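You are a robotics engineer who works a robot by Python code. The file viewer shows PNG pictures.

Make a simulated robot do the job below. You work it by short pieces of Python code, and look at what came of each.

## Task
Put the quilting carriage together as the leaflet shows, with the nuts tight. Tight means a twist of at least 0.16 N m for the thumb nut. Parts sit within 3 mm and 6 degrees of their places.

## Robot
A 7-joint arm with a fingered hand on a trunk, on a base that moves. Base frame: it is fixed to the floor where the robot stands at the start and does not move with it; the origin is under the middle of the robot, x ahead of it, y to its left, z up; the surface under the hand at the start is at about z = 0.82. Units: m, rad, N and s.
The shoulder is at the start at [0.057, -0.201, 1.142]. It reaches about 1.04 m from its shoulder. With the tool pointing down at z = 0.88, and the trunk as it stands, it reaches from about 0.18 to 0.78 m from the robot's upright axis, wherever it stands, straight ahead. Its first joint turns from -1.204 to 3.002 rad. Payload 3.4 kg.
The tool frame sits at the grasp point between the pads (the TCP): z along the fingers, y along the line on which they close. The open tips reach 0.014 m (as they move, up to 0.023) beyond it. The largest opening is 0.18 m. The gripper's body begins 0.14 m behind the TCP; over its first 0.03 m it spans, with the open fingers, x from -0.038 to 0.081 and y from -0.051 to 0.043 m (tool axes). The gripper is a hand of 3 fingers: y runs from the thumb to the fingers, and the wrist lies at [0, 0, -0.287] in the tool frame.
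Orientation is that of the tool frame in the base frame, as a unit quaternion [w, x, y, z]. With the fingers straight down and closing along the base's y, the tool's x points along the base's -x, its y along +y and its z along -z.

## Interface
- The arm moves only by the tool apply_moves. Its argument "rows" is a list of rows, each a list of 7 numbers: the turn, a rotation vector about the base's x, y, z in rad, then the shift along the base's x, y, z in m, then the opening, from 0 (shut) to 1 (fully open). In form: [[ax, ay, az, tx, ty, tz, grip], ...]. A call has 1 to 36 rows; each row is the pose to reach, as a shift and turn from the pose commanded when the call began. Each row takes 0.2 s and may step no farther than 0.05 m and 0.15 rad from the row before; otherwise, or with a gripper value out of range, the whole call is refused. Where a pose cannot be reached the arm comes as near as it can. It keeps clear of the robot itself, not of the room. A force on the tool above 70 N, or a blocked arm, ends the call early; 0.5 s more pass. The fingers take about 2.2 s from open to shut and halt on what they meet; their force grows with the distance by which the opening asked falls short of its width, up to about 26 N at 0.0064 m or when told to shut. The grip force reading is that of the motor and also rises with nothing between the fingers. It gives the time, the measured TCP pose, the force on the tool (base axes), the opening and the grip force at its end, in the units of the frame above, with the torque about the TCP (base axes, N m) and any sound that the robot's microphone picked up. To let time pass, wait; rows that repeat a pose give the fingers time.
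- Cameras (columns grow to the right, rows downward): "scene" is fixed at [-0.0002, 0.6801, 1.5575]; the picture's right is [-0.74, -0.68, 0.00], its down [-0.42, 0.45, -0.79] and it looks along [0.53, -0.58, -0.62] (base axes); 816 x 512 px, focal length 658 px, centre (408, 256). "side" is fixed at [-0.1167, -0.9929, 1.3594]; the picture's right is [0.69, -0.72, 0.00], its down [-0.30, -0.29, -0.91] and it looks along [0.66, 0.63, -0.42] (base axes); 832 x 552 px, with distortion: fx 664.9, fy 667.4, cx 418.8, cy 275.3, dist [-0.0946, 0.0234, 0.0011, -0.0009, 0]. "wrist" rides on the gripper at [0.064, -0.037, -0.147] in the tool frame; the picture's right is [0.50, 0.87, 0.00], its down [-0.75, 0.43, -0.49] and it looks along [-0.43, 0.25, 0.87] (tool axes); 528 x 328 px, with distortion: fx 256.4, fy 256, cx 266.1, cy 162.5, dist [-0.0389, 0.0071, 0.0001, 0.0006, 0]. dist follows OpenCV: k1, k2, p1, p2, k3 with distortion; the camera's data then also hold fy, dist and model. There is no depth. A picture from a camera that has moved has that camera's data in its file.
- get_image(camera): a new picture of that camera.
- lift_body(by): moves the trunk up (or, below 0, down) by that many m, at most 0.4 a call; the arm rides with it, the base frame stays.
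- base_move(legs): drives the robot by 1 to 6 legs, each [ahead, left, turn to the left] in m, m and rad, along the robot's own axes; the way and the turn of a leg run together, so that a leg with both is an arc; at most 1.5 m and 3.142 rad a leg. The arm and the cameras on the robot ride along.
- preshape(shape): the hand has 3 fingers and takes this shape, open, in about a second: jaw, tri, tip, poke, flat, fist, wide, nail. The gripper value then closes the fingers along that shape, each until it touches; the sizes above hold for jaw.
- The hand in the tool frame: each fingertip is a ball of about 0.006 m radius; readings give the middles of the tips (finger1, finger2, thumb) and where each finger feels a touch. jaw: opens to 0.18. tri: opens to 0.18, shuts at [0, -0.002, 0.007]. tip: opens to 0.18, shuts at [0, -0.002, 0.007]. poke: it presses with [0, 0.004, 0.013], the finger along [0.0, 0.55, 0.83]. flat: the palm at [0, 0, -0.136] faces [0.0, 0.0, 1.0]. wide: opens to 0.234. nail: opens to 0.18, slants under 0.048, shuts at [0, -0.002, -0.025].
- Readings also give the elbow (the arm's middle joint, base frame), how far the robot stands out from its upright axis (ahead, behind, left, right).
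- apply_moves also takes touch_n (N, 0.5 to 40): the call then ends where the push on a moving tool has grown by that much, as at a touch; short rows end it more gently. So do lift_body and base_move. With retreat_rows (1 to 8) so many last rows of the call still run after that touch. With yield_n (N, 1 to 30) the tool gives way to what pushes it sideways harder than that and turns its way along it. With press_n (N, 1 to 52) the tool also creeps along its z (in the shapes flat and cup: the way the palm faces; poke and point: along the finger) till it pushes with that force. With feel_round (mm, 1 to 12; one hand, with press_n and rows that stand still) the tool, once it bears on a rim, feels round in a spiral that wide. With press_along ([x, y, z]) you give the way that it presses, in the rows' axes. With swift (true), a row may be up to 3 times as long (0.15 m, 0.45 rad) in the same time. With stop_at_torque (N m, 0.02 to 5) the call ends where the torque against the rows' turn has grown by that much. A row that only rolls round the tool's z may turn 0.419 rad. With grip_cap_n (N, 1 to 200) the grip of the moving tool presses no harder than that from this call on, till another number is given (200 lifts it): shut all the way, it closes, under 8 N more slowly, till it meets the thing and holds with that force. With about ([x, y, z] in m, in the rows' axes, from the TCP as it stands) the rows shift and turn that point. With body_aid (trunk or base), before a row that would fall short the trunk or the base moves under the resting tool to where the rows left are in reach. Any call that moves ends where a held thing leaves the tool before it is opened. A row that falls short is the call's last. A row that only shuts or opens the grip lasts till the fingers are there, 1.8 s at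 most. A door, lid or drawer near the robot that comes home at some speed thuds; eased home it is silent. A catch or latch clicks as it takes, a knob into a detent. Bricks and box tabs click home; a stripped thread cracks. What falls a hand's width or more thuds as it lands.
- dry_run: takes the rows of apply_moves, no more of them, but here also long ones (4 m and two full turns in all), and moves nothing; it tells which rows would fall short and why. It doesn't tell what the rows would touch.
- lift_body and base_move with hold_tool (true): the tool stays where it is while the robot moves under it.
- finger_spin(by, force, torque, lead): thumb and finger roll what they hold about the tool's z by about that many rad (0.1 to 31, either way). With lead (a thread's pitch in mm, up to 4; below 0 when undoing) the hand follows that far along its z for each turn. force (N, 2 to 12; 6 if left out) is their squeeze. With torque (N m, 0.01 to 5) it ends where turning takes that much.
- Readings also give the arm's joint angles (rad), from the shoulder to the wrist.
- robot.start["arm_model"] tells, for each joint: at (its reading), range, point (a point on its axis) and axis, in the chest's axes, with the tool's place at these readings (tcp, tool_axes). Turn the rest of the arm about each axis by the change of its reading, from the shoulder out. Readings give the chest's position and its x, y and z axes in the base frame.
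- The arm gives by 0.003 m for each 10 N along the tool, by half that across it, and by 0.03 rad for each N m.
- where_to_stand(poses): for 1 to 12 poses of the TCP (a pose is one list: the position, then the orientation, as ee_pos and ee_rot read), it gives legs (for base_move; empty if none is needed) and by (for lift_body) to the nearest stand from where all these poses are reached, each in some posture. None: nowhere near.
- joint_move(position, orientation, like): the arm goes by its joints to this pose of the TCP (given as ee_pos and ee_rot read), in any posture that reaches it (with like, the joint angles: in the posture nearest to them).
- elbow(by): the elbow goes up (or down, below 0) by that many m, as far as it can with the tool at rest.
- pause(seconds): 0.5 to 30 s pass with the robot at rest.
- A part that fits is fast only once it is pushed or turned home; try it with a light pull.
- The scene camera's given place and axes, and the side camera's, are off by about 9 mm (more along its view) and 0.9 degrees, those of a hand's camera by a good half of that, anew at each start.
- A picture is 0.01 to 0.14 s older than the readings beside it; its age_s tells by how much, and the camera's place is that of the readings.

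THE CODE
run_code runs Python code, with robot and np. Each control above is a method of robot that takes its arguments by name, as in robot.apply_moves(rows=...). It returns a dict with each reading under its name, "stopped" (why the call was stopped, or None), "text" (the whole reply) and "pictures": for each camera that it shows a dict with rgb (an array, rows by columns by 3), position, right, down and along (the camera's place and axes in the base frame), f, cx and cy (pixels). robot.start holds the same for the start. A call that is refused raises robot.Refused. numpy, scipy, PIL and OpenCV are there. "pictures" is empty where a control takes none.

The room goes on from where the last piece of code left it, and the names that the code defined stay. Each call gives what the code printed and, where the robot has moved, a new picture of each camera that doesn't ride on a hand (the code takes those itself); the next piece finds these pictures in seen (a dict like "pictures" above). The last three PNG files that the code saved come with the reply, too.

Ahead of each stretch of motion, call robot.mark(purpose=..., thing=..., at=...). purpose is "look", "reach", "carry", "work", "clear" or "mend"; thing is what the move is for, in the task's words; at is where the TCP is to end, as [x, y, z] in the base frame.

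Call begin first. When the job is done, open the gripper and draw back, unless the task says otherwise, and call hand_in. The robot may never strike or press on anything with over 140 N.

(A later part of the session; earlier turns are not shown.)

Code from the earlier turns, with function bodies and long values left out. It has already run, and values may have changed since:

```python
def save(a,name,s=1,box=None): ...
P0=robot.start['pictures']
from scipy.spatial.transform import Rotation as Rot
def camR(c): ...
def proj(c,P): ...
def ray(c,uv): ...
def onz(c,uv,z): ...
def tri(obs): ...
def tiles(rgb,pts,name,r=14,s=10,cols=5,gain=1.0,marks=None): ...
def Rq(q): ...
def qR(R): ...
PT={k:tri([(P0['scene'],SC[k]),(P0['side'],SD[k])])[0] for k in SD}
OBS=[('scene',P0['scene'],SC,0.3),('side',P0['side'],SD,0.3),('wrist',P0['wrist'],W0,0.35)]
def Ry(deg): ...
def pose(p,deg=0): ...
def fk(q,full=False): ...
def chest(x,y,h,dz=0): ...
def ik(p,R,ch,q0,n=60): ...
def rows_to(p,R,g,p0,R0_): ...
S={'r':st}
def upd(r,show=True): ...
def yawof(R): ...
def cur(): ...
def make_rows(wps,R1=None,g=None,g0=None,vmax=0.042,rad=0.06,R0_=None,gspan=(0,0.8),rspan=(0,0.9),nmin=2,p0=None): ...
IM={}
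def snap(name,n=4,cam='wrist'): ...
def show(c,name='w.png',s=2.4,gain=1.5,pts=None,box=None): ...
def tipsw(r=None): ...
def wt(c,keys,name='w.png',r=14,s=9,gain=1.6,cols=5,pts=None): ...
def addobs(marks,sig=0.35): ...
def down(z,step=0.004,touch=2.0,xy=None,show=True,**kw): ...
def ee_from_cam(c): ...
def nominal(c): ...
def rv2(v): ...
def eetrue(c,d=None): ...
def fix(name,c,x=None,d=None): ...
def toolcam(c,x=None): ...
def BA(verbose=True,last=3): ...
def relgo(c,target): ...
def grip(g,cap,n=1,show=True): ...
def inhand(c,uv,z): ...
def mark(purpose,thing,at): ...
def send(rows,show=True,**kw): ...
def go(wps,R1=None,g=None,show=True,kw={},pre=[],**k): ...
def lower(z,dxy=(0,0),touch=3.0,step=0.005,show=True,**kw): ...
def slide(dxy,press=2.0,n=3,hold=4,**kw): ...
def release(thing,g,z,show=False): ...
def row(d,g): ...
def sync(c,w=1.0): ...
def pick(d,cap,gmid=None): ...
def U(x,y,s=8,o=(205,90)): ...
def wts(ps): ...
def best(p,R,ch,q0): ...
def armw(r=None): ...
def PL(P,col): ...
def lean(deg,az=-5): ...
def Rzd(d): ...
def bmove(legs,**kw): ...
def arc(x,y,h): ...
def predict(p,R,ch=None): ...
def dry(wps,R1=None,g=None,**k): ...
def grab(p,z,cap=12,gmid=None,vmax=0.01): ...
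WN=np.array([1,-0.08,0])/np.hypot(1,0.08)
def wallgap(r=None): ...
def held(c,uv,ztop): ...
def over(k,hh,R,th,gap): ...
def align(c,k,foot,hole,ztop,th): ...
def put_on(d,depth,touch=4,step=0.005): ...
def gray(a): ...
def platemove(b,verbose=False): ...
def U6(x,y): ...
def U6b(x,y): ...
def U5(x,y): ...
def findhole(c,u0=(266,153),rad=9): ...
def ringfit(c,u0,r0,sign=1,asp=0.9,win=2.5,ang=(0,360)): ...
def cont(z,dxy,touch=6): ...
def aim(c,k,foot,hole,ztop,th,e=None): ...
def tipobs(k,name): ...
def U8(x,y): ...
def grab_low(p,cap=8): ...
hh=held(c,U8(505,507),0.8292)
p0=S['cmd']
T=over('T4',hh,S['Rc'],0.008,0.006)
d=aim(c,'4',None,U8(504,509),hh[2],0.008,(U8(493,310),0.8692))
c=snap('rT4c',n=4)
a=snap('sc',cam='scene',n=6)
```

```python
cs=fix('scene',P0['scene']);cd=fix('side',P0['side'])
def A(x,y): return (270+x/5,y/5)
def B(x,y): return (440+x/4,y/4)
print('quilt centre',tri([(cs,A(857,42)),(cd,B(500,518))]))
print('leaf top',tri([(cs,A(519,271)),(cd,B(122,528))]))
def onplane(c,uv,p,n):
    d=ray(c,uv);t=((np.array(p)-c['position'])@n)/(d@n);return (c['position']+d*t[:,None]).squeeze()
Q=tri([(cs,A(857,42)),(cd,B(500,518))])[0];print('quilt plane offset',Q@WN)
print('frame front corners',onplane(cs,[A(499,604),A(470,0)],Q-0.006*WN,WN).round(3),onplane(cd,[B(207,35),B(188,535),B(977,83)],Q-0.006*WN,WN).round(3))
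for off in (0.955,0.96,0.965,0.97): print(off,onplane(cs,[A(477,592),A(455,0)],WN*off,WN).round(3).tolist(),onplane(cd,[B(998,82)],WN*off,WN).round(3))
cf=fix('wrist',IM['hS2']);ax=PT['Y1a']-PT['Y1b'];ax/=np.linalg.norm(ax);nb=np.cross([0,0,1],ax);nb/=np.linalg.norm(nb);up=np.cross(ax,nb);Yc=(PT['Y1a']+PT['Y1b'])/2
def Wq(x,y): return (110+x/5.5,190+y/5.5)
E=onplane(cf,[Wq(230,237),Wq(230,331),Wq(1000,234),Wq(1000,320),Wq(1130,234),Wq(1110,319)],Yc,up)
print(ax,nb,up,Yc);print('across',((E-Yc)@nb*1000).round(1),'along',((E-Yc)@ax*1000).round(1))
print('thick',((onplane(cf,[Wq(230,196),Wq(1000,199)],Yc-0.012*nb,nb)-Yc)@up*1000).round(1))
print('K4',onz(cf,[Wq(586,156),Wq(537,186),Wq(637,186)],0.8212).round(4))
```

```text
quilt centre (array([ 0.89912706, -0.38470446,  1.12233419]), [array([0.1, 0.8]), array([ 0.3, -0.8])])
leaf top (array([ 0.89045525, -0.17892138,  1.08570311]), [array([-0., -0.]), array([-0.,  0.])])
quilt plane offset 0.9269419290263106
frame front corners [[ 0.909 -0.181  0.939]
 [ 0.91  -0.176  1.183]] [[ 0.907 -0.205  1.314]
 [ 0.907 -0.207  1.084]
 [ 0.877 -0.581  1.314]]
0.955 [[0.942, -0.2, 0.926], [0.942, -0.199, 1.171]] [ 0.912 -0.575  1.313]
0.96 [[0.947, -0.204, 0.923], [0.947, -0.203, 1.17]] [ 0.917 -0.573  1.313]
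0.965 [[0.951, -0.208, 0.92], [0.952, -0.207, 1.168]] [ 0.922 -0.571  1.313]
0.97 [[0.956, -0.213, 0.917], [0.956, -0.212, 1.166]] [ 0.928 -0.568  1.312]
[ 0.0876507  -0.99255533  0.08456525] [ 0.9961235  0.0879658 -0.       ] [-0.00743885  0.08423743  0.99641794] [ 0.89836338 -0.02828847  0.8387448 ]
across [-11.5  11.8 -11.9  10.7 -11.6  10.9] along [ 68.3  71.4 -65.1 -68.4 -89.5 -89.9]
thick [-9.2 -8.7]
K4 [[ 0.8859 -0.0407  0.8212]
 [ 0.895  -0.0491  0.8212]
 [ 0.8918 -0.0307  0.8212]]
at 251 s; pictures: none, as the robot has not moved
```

```python
LE=np.vstack([np.linspace([0.745,-0.164,0.82],[0.8905,-0.179,1.086],40),np.linspace([0.8905,-0.179,1.086],[0.843,-0.598,1.086],40)])
def gaps(p,R,ch,q0=None,rk=0.078):
    q,e,el=ik(p,R,ch,np.array([1.5,1.1,-1.3,0.8,-1.7,1.6,1.3]) if q0 is None else q0)
    rr={'chest position':ch[0],'chest axes':ch[1].T,'joint angles':q,'ee_pos':np.array(p),'ee_rot':qR(R)}
    pts,axs,_=armw(rr);wc=np.array(p)+R@[0,0,-0.287];a6=axs[5];a5=axs[4]
    sph=[(wc-a6*0.09,0.035),(wc-a6*0.06,0.048)]+[(wc-a6*0.068-a5*k,0.04) for k in np.arange(0.03,0.3,0.02)]
    gl=min(np.linalg.norm(LE-s,axis=1).min()-r for s,r in sph)
    kn=[np.array(p)+R@[rk*np.cos(a),rk*np.sin(a),-0.065] for a in np.radians([30,150,270])]
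    return 'q',q.round(2).tolist(),'e',round(e*1000,1),'wall',wallgap(rr)[0],'leaf',round(gl,3),'knuckle',round(0.957*WN[0]-max(k@WN for k in kn),4)
Rb=Rot.from_rotvec(np.cross([0,0,1],up)/np.linalg.norm(np.cross([0,0,1],up))*np.arccos(up[2])).as_matrix()
for s in [(0,0.10,45,0),(0,0.12,42,0)]:
    ch=chest(*s);print(s)
    for tau in (4,6,8):
        R=Rb@lean(tau,5)@Ry(35);t=Yc-0.005*up+0.0063*nb-R@[0,0,0.007];print(' bar',tau,gaps(t,R,ch))
    for tau,az in ((3,-5),(4,-20),(5,-25)):
        print(' K4',tau,az,gaps([0.896,-0.04,0.836],lean(tau,az)@Ry(25),ch))
    print(' T1',gaps(PT['T1']+[0,0,0.05],Ry(25),ch,np.array([1.5,2.2,-1.4,1.1,-1.5,1.6,0.7]))[:4])
```

```text
(0, 0.1, 45, 0)
 bar 4 ('q', [1.63, 1.2, -1.47, 0.67, -1.71, 1.52, 1.21], 'e', np.float64(0.0), 'wall', 0.0075, 'leaf', np.float64(0.066), 'knuckle', np.float64(0.0064))
 bar 6 ('q', [1.61, 1.24, -1.44, 0.75, -1.73, 1.49, 1.25], 'e', np.float64(0.0), 'wall', 0.0146, 'leaf', np.float64(0.065), 'knuckle', np.float64(0.009))
 bar 8 ('q', [1.58, 1.27, -1.42, 0.82, -1.74, 1.47, 1.29], 'e', np.float64(0.0), 'wall', 0.0221, 'leaf', np.float64(0.065), 'knuckle', np.float64(0.0116))
 K4 3 -5 ('q', [1.57, 1.25, -1.41, 0.67, -1.64, 1.52, 1.34], 'e', np.float64(0.0), 'wall', 0.0096, 'leaf', np.float64(0.03), 'knuckle', np.float64(0.0216))
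 K4 4 -20 ('q', [1.57, 1.25, -1.41, 0.7, -1.67, 1.51, 1.36], 'e', np.float64(0.0), 'wall', 0.0119, 'leaf', np.float64(0.036), 'knuckle', np.float64(0.0225))
 K4 5 -25 ('q', [1.57, 1.26, -1.41, 0.73, -1.68, 1.5, 1.39], 'e', np.float64(0.0), 'wall', 0.0144, 'leaf', np.float64(0.04), 'knuckle', np.float64(0.0235))
 T1 ('q', [1.19, 2.27, -1.42, 1.09, -1.18, 1.51, 0.75], 'e', np.float64(0.0))
(0, 0.12, 42, 0)
 bar 4 ('q', [1.64, 1.14, -1.48, 0.62, -1.71, 1.52, 1.17], 'e', np.float64(0.0), 'wall', 0.0106, 'leaf', np.float64(0.064), 'knuckle', np.float64(0.0064))
 bar 6 ('q', [1.62, 1.18, -1.46, 0.71, -1.72, 1.49, 1.21], 'e', np.float64(0.0), 'wall', 0.0174, 'leaf', np.float64(0.064), 'knuckle', np.float64(0.009))
 bar 8 ('q', [1.6, 1.22, -1.44, 0.78, -1.74, 1.46, 1.25], 'e', np.float64(0.0), 'wall', 0.0247, 'leaf', np.float64(0.064), 'knuckle', np.float64(0.0116))
 K4 3 -5 ('q', [1.59, 1.18, -1.43, 0.62, -1.65, 1.52, 1.3], 'e', np.float64(0.0), 'wall', 0.013, 'leaf', np.float64(0.029), 'knuckle', np.float64(0.0216))
 K4 4 -20 ('q', [1.59, 1.19, -1.43, 0.65, -1.67, 1.51, 1.32], 'e', np.float64(0.0), 'wall', 0.0151, 'leaf', np.float64(0.035), 'knuckle', np.float64(0.0225))
 K4 5 -25 ('q', [1.59, 1.21, -1.43, 0.69, -1.68, 1.5, 1.35], 'e', np.float64(0.0), 'wall', 0.0175, 'leaf', np.float64(0.039), 'knuckle', np.float64(0.0235))
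 T1 ('q', [1.15, 2.2, -1.38, 1.03, -1.17, 1.51, 0.71], 'e', np.float64(0.0))
at 251 s; pictures: none, as the robot has not moved
```

```python
RY1=Rb@lean(6,5)@Ry(35);tY1=Yc-0.0052*up+0.0063*nb-RY1@[0,0,0.007];print(tY1)
mark('reach','yellow bar',tY1)
go([[0.512,-0.63,0.972],[0.512,-0.462,0.972]],Ry(3.5),0.265,vmax=0.045)
bmove([arc(0.0,0.12,42)])
c=snap('w',n=2);sync(c);dR=Rot.from_matrix(eetrue(c)[1]@S['Rc'].T).as_rotvec();print((dR*1000).round(1));S['Rc']=rv2(0.7*dR)@S['Rc']
zt=RY1@[0,0,1];wp=[tY1-0.10*zt+[-0.025,0,0],tY1-0.035*zt]
print(predict(tY1,RY1));dry(wp+[tY1],RY1)
go(wp,RY1,vmax=0.04,rspan=(0,0.65),kw={})
print(wallgap())
c=snap('hY1',n=6);show(c,gain=1.7)
```

```text
[ 0.90389694 -0.02764966  0.84050009]
t 253.1 p [ 0.5127 -0.4625  0.9722] yaw 3.3 tilt [ 0.1 -4. ] F [-0.1, 0.6, -0.1] M [-0.03, 0.01, 0.04] open 0.0479 gf 0.0 stopped None
    fingertips: [[0.0262, 0.0151, 0.0071], [-0.026, 0.015, 0.0069], [0.0001, -0.0303, 0.0073]]
    joint angles: [1.269, 1.573, -0.853, 1.607, -1.569, 1.869, 1.731]
    joints allow a turn about the tool's z of: [1.222, -4.712]
    err [ 0.7 -0.5  0.2]
t 255.2 p [0.685  0.0007 0.9699] yaw 34.9 tilt [-3.8 -1.2] F [0.0, 0.0, 0.7] M [0.02, -0.02, 0.01] open 0.0481 gf 0.0 stopped None
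    fingertips: [[0.0262, 0.0151, 0.0071], [-0.026, 0.015, 0.0069], [0.0001, -0.0303, 0.0073]]
    joint angles: [1.265, 1.576, -0.857, 1.602, -1.566, 1.864, 1.721]
   base [0.0031, 0.1208, 0.737] chest [0.0337, 0.1422, 1.152] out [0.498, 0.277, 0.258, 0.675]
[-0.4  2.4 -1.3]
(array([ 1.47,  1.17, -1.21,  0.71, -1.85,  1.52,  1.21]), np.float64(0.0), array([ 0.54, -0.13,  1.12]), (0.0176, array([ 0.899, -0.112,  1.136])))
10 every row is in reach
t 257.7 p [ 0.8967 -0.024   0.8759] yaw 34.8 tilt [111.7 -75.6] F [0.2, 0.3, 0.5] M [0.02, 0.05, -0.02] open 0.0481 gf 0.0 stopped None
    fingertips: [[0.0262, 0.0151, 0.0071], [-0.026, 0.015, 0.0069], [0.0001, -0.0303, 0.0073]]
    joint angles: [1.344, 1.189, -0.857, 0.838, -2.047, 1.681, 1.243]
    joints allow a turn about the tool's z of: [1.745, -4.189]
    err [-3.3  1.   0.7]
(0.0231, array([ 0.895, -0.107,  1.172]))
at 258 s; pictures: scene, side, w.png
```

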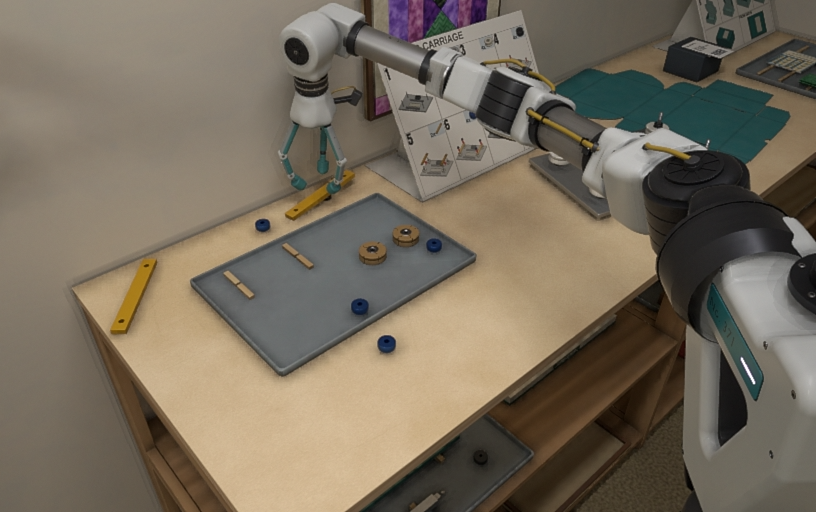

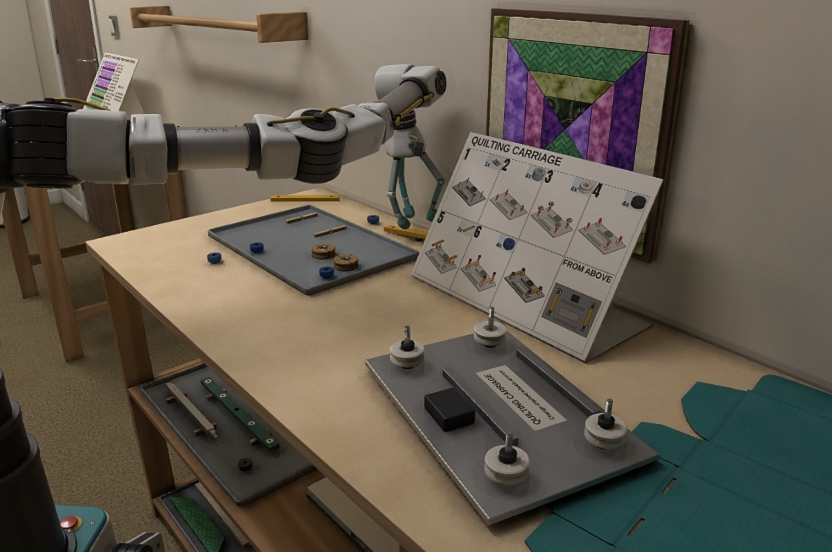

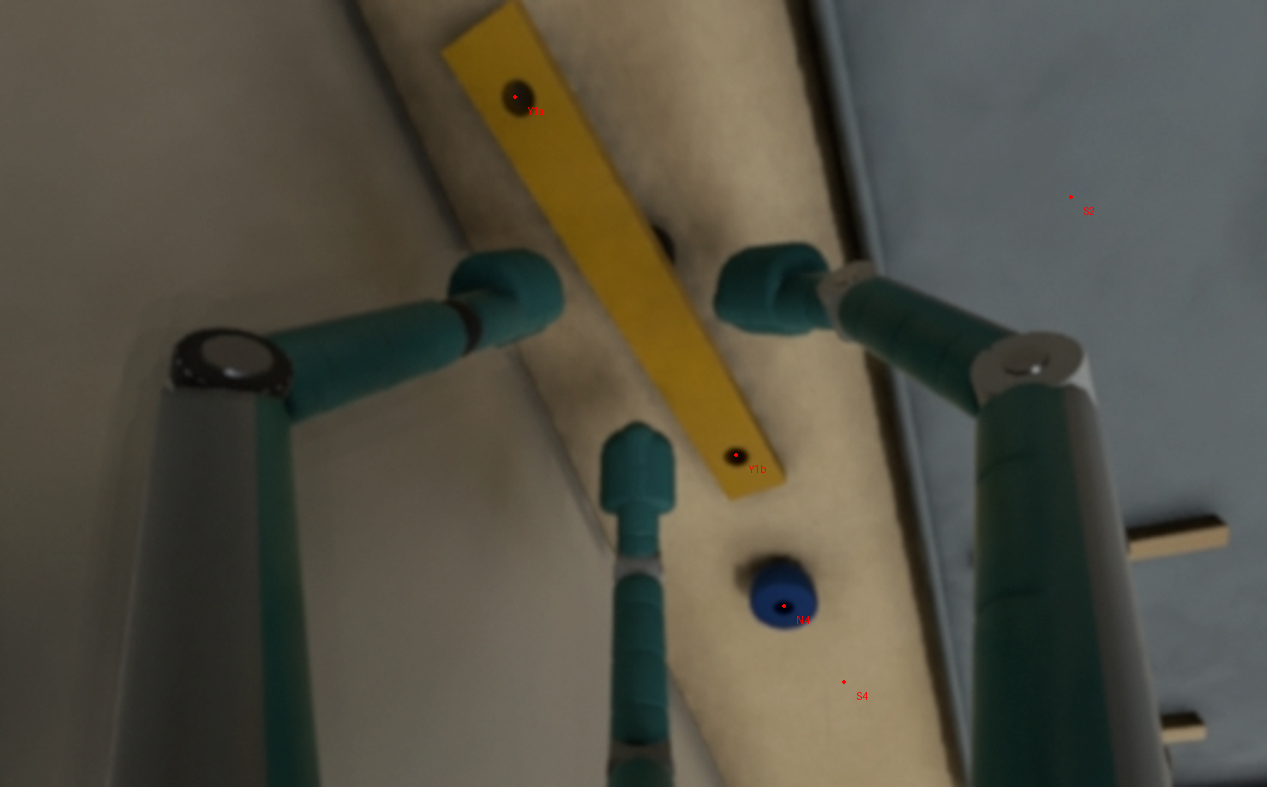

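```python
OBS.append(('wrist',c,{'Y1a':(518.5/2.4,98/2.4),'Y1b':(736.5/2.4,457/2.4),'N4':(784/2.4,607/2.4)},0.3));BA(last=1)
print(((eetrue(c)[0]-S['cmd'])*1000).round(1));sync(c,0.7)
Yc=(PT['Y1a']+PT['Y1b'])/2;tY1=Yc-0.0052*up+0.0068*nb-RY1@[0,0,0.007]
go([tY1],vmax=0.008,nmin=5,kw={'touch_n':3})
c=snap('dY1',n=4);show(c,gain=1.9,s=5,box=(150,60,390,250));print(wallgap())
tp=np.array(S['r']['fingertips'])@eetrue(c)[1].T+eetrue(c)[0];print('tips across',((tp-Yc)@nb*1000).round(1),'height',((tp-Yc)@up*1000).round(1))
```

```text
wrist [ 11.1 -11.2  -0.2  -1.3  -2.7  -2.3] [1.1 0.9 0.7 0.4 0.5 0.6]
wrist 3 rms 0.07 Y1b [ 0.  -0.1] [-0.2  0.   0.3  0.  -0.2 -0.1]
[-3.   0.7  0.5]
t 260.1 p [ 0.9047 -0.0262  0.8407] yaw 34.8 tilt [111.7 -75.6] F [0.1, -0.5, 1.2] M [0.01, 0.0, -0.01] open 0.0481 gf 0.1 stopped None
    fingertips: [[0.0262, 0.0151, 0.0071], [-0.026, 0.015, 0.0069], [0.0001, -0.0303, 0.0073]]
    joint angles: [1.299, 1.164, -0.859, 0.778, -2.039, 1.609, 1.218]
    joints allow a turn about the tool's z of: [1.745, -4.189]
    err [ 0.9  1.  -0.2]
(0.0167, array([ 0.9  , -0.11 ,  1.137]))
tips across [-22.7  22.4  22.3] height [-8.4 -3.5 -3.9]
at 260 s; pictures: scene, side, w.png
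```

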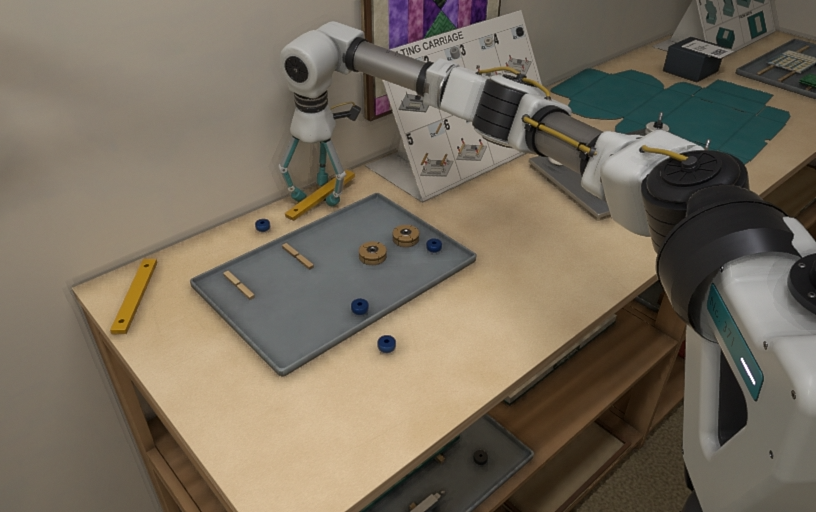

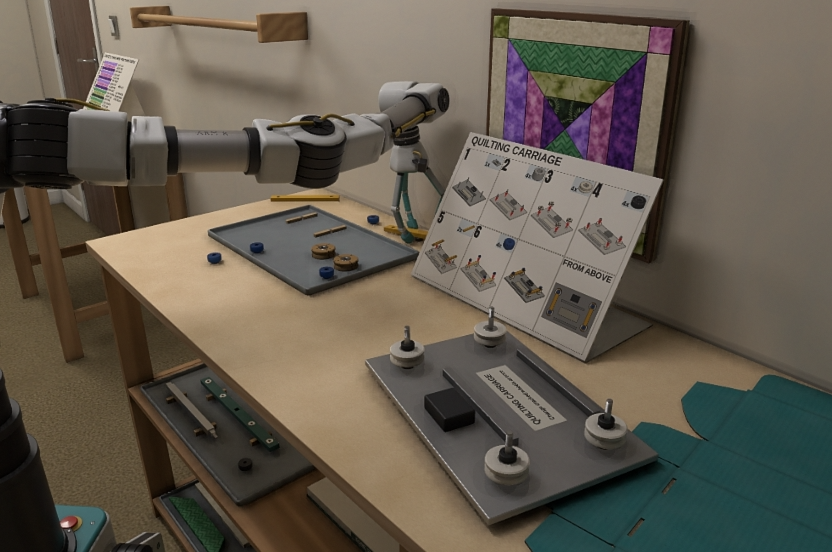

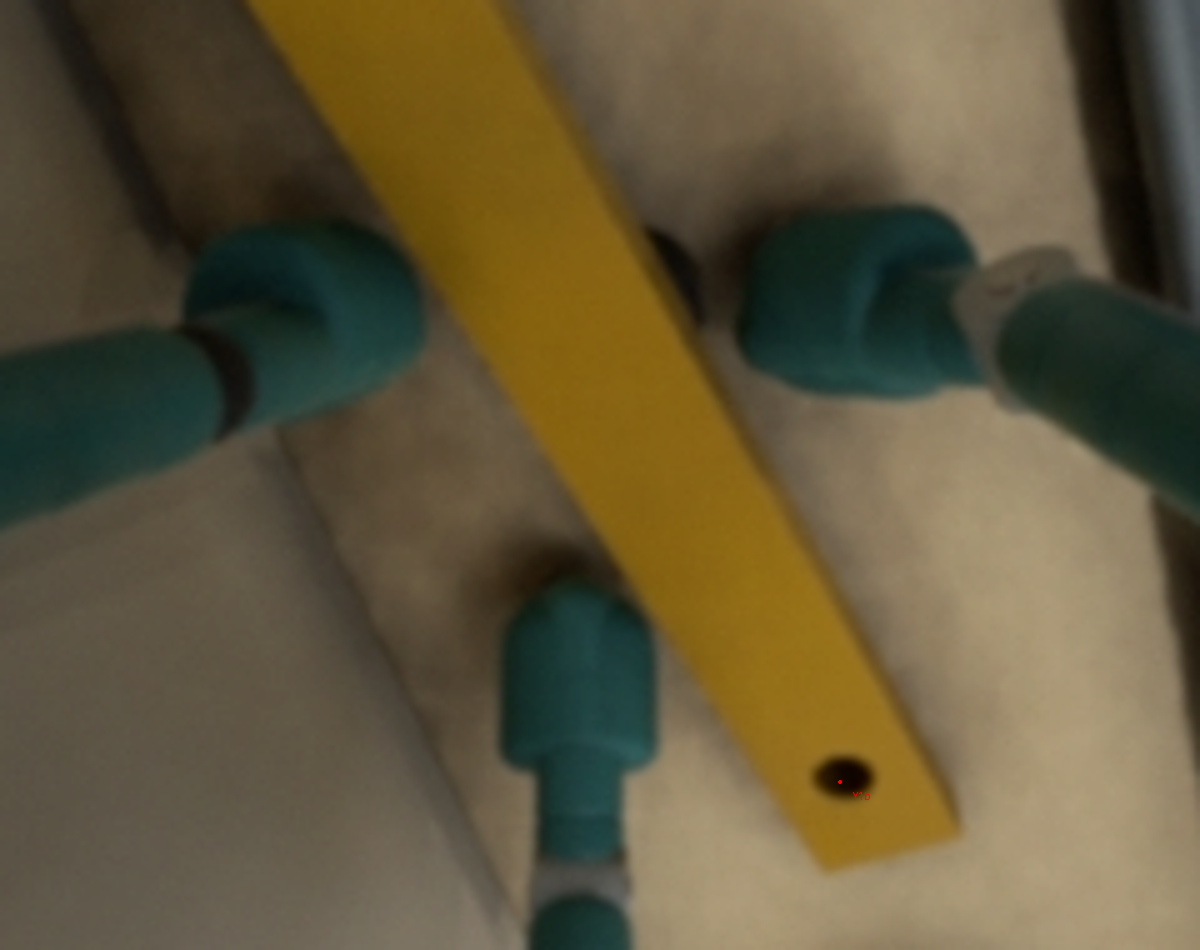

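```python
c=snap('y1_pre');show(c,'w.png',s=2.4,pts={})
```

```text
at 260 s; pictures: w.png
```

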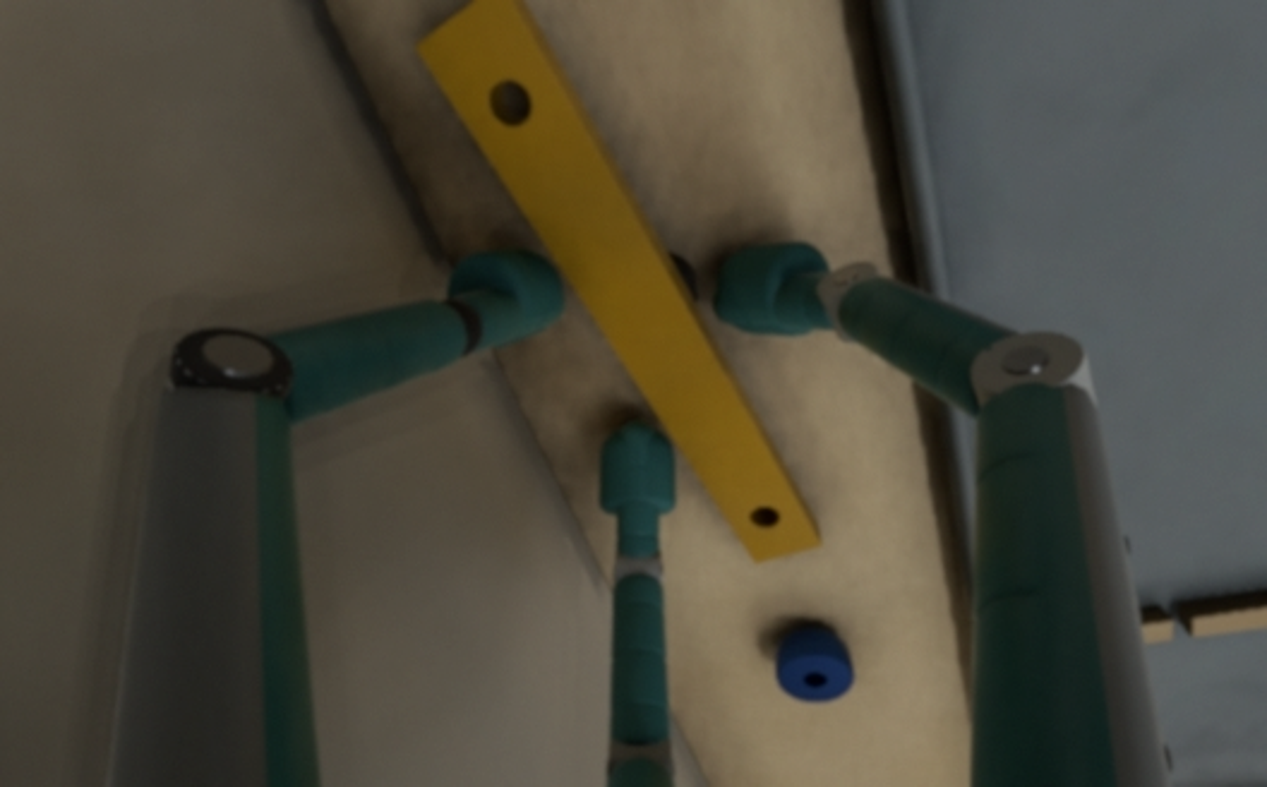

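```python
print(ax,nb,up,Yc)
mark('reach','yellow bar',S['cmd'])
d=-0.001*nb*np.sign(nb[0])+np.array([0,0,0.0008])
r=send([row(d,S['g']),row(d,0)],grip_cap_n=12)
tips=np.array(r['fingertips']);print(((tips-Yc)@np.c_[ax,nb,up]*1000).round(1))
c=snap('y1_grip');show(c,'w.png',s=2.4,pts={})
```

```text
[ 0.0876507  -0.99255533  0.08456525] [ 0.9961235  0.0879658 -0.       ] [-0.00743885  0.08423743  0.99641794] [ 0.89778823 -0.02793251  0.83914754]
t 261.4 p [ 0.9027 -0.0277  0.843 ] yaw 34.8 tilt [111.7 -75.6] F [0.7, -0.1, 0.8] M [0.0, -0.03, 0.0] open 0.0306 gf 7.1 stopped None
    fingertips: [[0.0223, 0.0122, 0.0073], [-0.0154, 0.0087, 0.007], [0.0001, -0.0224, 0.0068]]
    touch: [[0.0183, 0.0101, 0.0078], [-0.01, 0.0109, 0.0072], -]
    joint angles: [1.295, 1.169, -0.859, 0.789, -2.035, 1.613, 1.225]
    joints allow a turn about the tool's z of: [1.745, -4.189]
    err [-0.1 -0.4  1.3]
[[-186.9 -868.6 -819. ]
 [-186.8 -906.4 -819.3]
 [-154.6 -893.7 -822.2]]
at 261 s; pictures: scene, side, w.png
```

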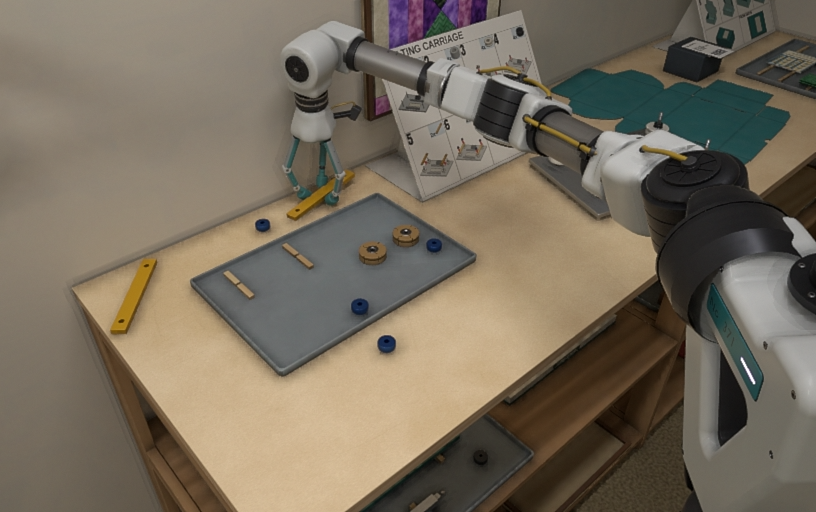

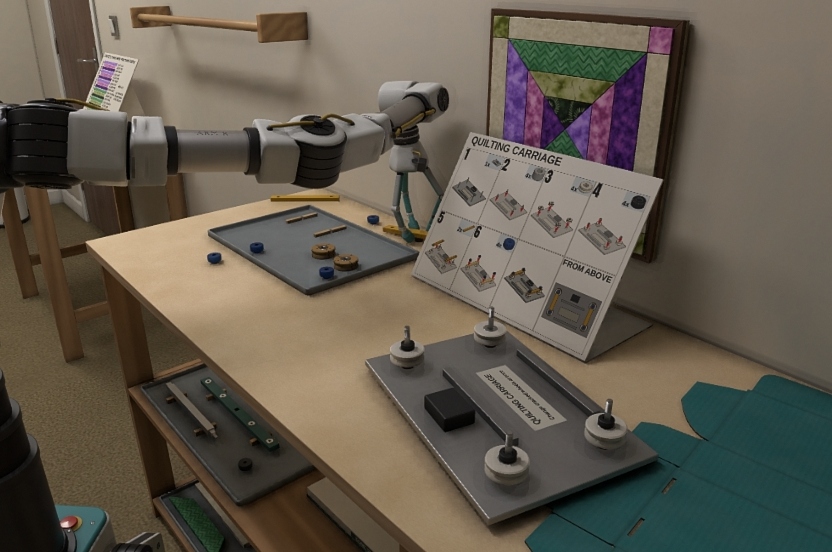

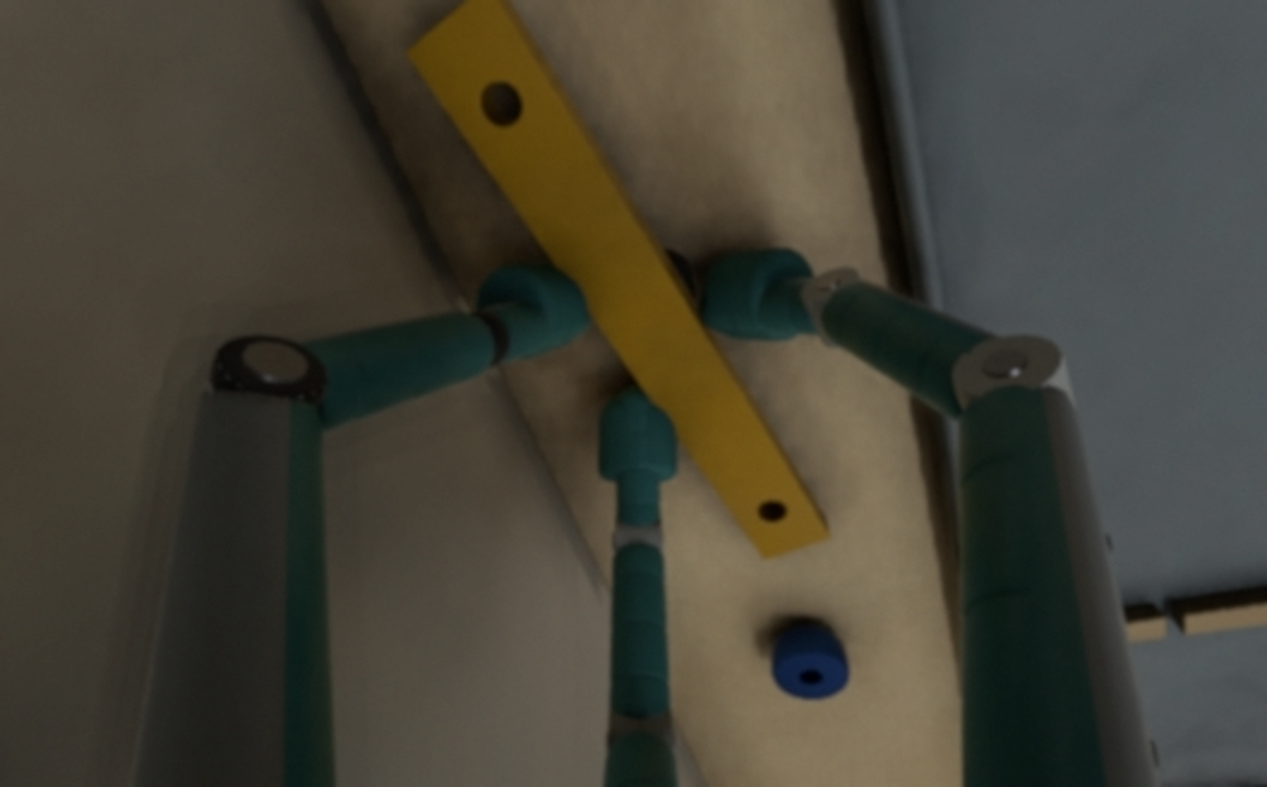

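```python
r=robot.get_image(camera='wrist');print(r['text'])
pe,Re=eetrue(c)
show(c,'w2.png',s=6,gain=2,pts={},box=(180,80,360,220))
```

```text
taken
at 261 s; pictures: w2.png
```

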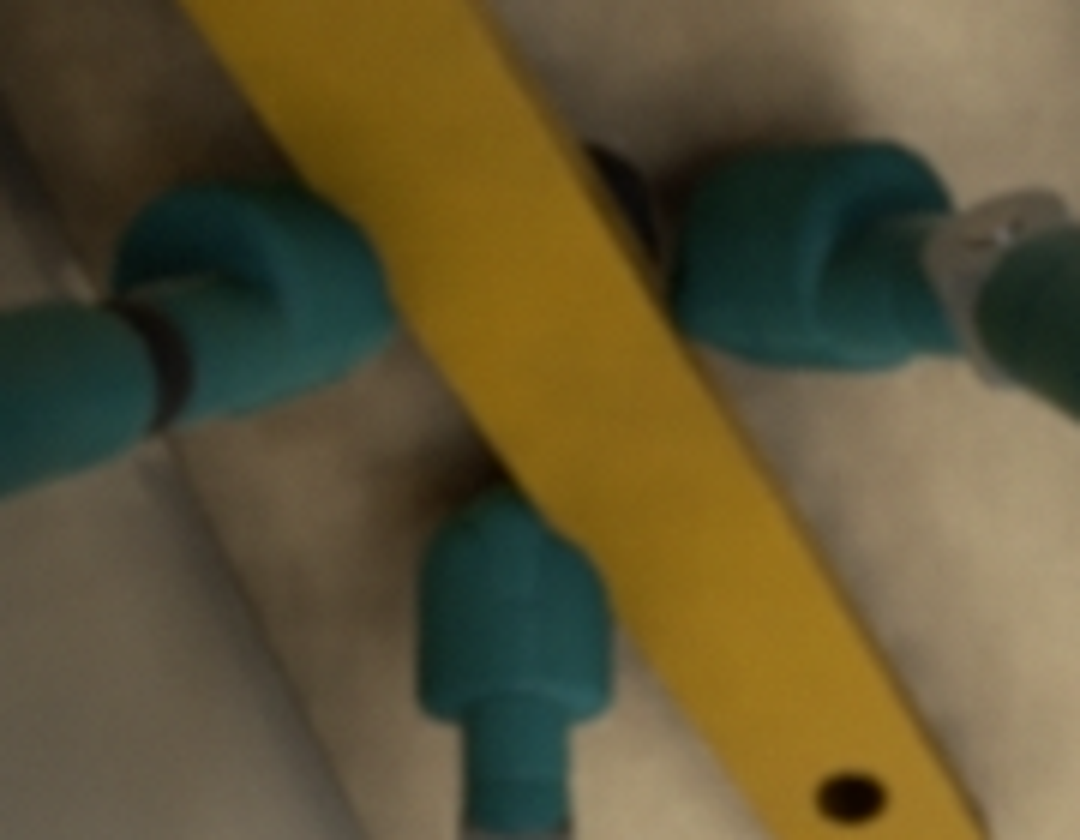

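```python
r=robot.pause(seconds=0.5);upd(r)
```

```text
t 261.9 p [ 0.9027 -0.0277  0.8427] yaw 34.8 tilt [111.7 -75.6] F [0.4, -1.1, -0.2] M [0.0, -0.02, -0.02] open 0.0275 gf 8.9 stopped None
    mean force: [-0.01, 0.17, 0.12]
    fingertips: [[0.0207, 0.012, 0.0069], [-0.0117, 0.0033, 0.005], [0.0003, -0.0152, 0.0053]]
    touch: [[0.0179, 0.0104, 0.007], [-0.0084, 0.0067, 0.005], [0.0043, -0.0132, 0.0048]]
    joint angles: [1.295, 1.169, -0.859, 0.789, -2.035, 1.613, 1.225]
at 262 s; pictures: scene, side
```

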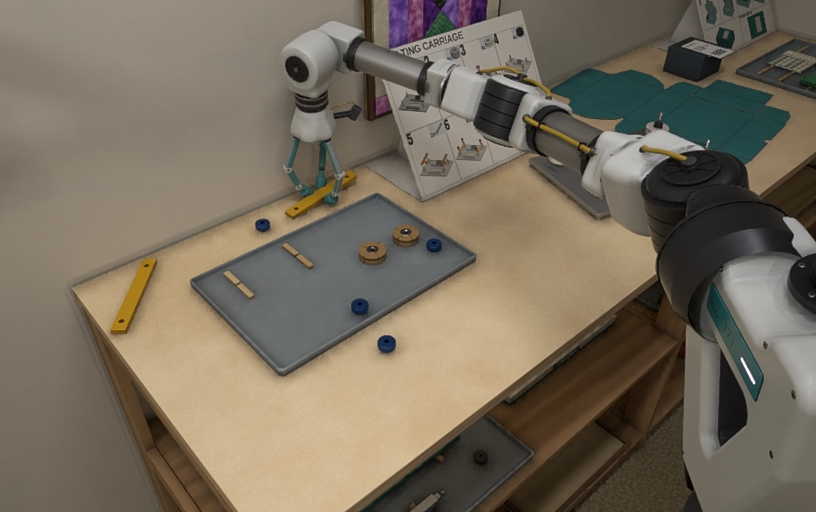

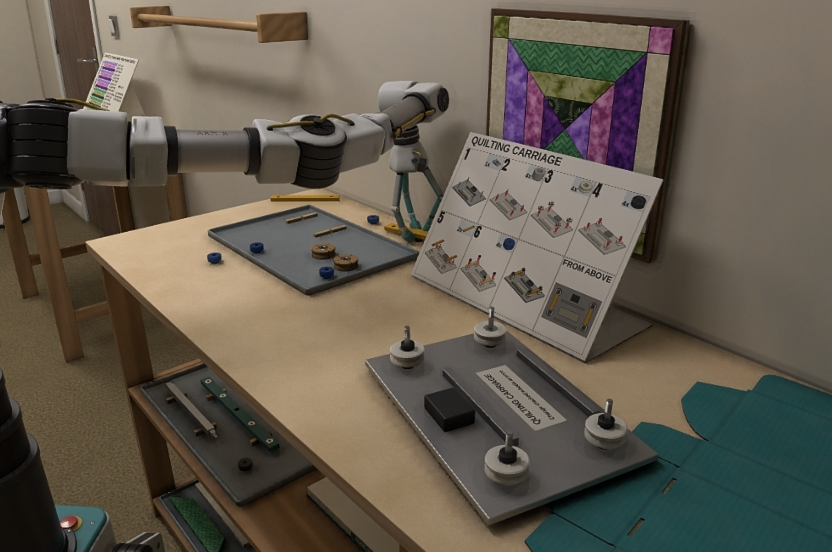

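```python
c=snap('y1_grip2');show(c,'w.png',s=2.4,pts={})
print(S['cmd'],eetrue(c)[0])
```

```text
[ 0.90282372 -0.02733768  0.84170283] [ 0.90390488 -0.02677399  0.84236899]
at 262 s; pictures: w.png
```

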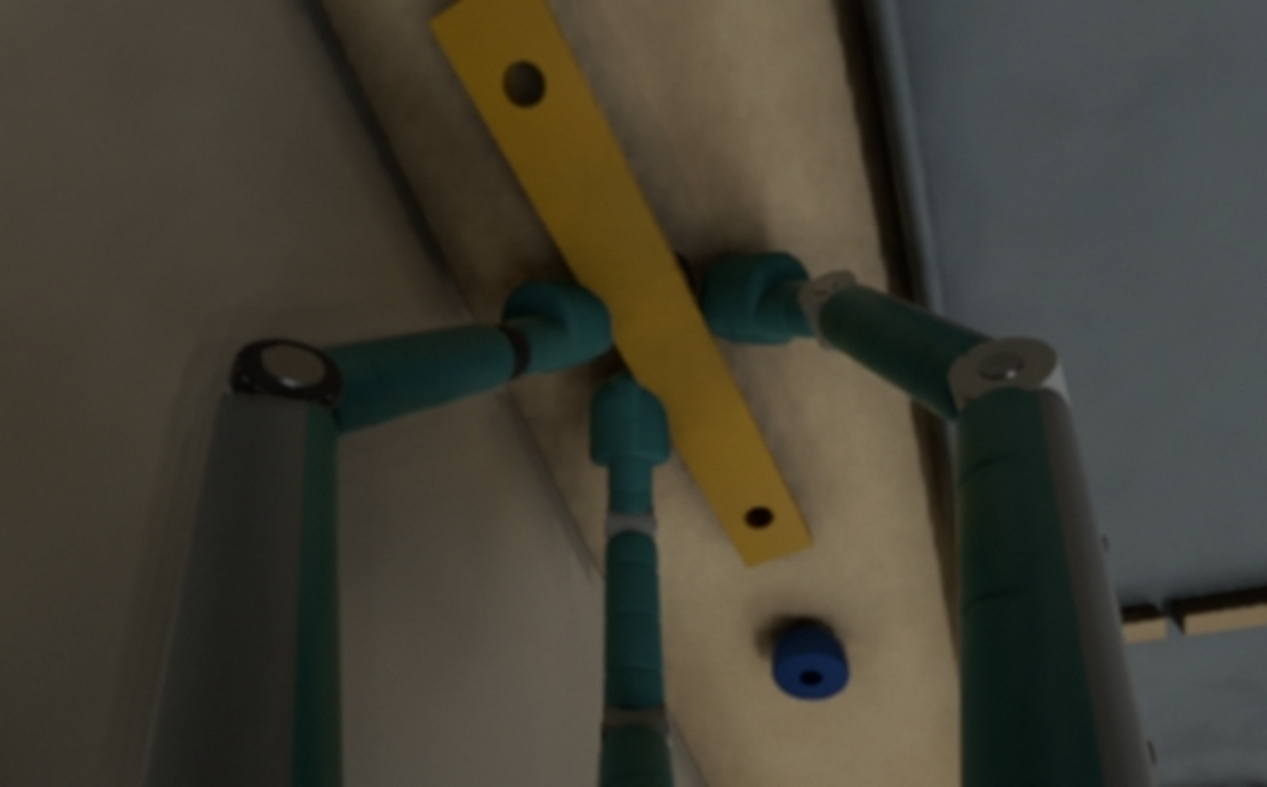

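```python
p=S['cmd'].copy();zt=S['Rc'][:,2]
w1=p-zt*0.045;w2=np.array([0.83,-0.02,0.925])
print(predict(w1,S['Rc']),predict(w2,S['Rc']))
mark('carry','yellow bar',[0.55,-0.22,0.836])
r=go([w1,w2],vmax=0.022,rad=0.035)
c=snap('y1_up');show(c,'w.png',s=2.4,pts={})
```

```text
(array([ 1.59,  1.19, -1.27,  0.76, -1.86,  1.6 ,  1.24]), np.float64(0.0), array([ 0.54, -0.14,  1.14]), (0.0222, array([ 0.896, -0.108,  1.182]))) (array([ 1.56,  1.36, -1.2 ,  1.14, -1.82,  1.72,  1.43]), np.float64(0.0), array([ 0.51, -0.19,  1.15]), (0.0768, array([ 0.847, -0.096,  1.222])))
t 264.6 p [ 0.8305 -0.0195  0.9258] yaw 34.9 tilt [116.9 -71.8] F [0.2, 0.2, -1.4] M [-0.03, -0.05, 0.01] open 0.0262 gf 12.1 stopped None
    fingertips: [[0.0235, 0.0109, 0.0076], [-0.0069, 0.0001, 0.0037], [-0.0004, -0.011, 0.0044]]
    touch: [[0.0213, 0.009, 0.0072], [-0.0036, 0.0023, 0.0036], [0.0027, -0.0089, 0.0042]]
    joint angles: [1.293, 1.347, -0.829, 1.18, -1.923, 1.794, 1.429]
    joints allow a turn about the tool's z of: [1.571, -4.363]
    err [0.5 0.5 0.8]
at 265 s; pictures: scene, side, w.png
```

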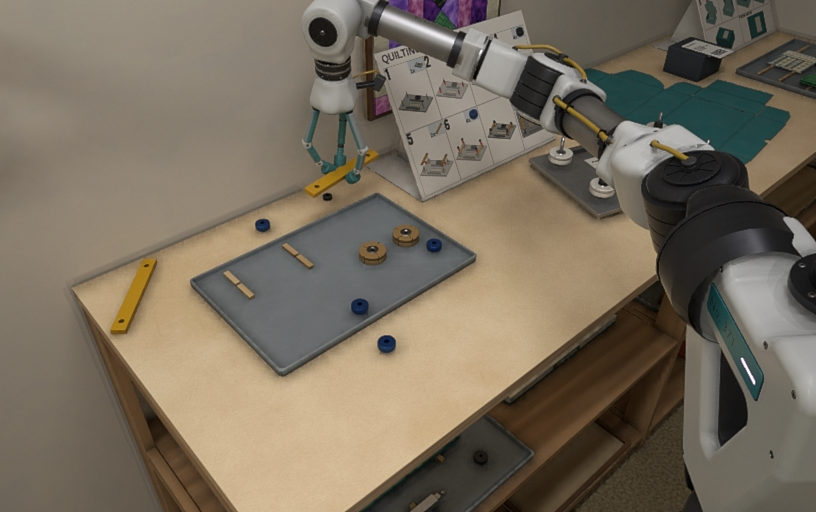

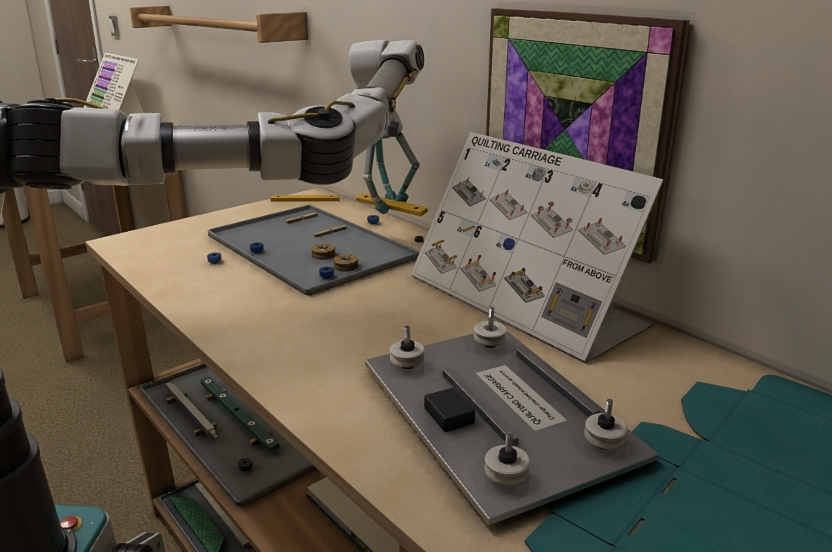

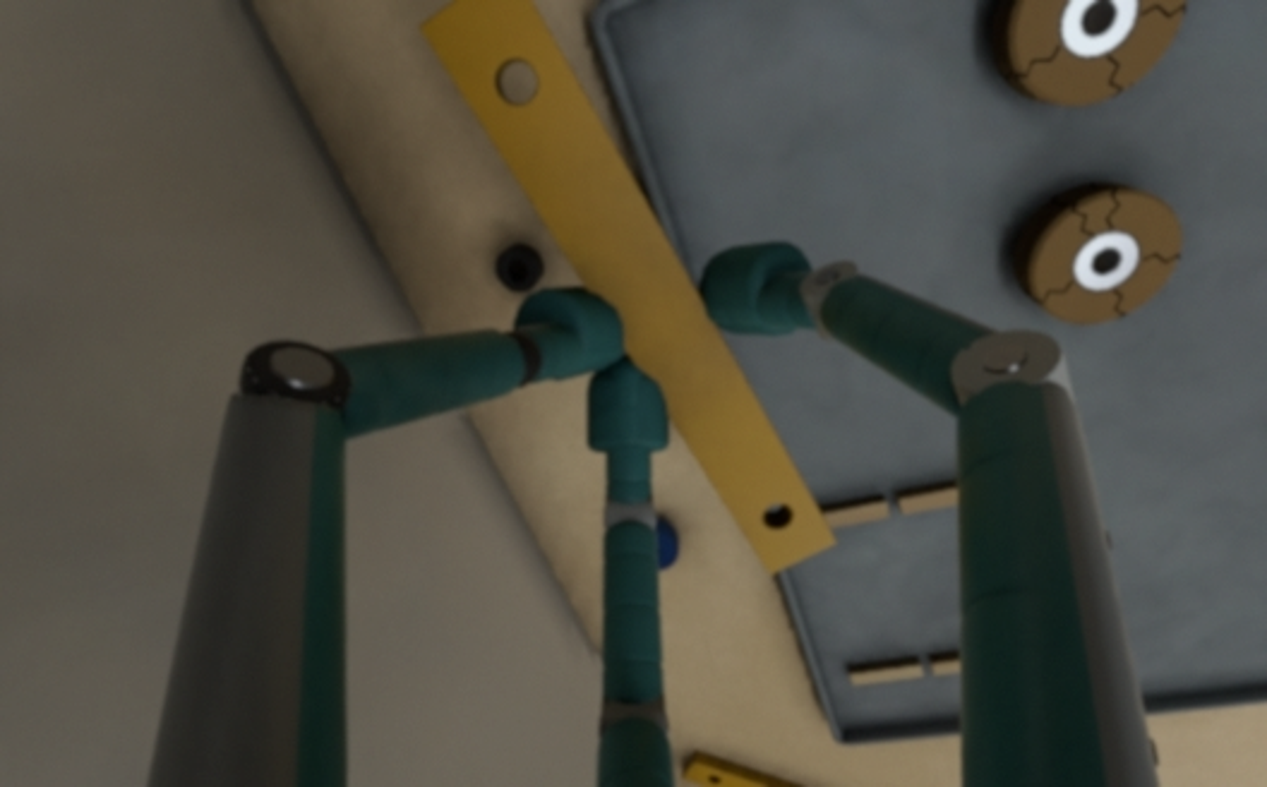

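```python
show(c,'w1.png',s=8,gain=2.2,pts={},box=(160,0,280,130))
show(c,'w2.png',s=8,gain=1.8,pts={},box=(270,170,370,250))
```

```text
at 265 s; pictures: w1.png, w2.png
```

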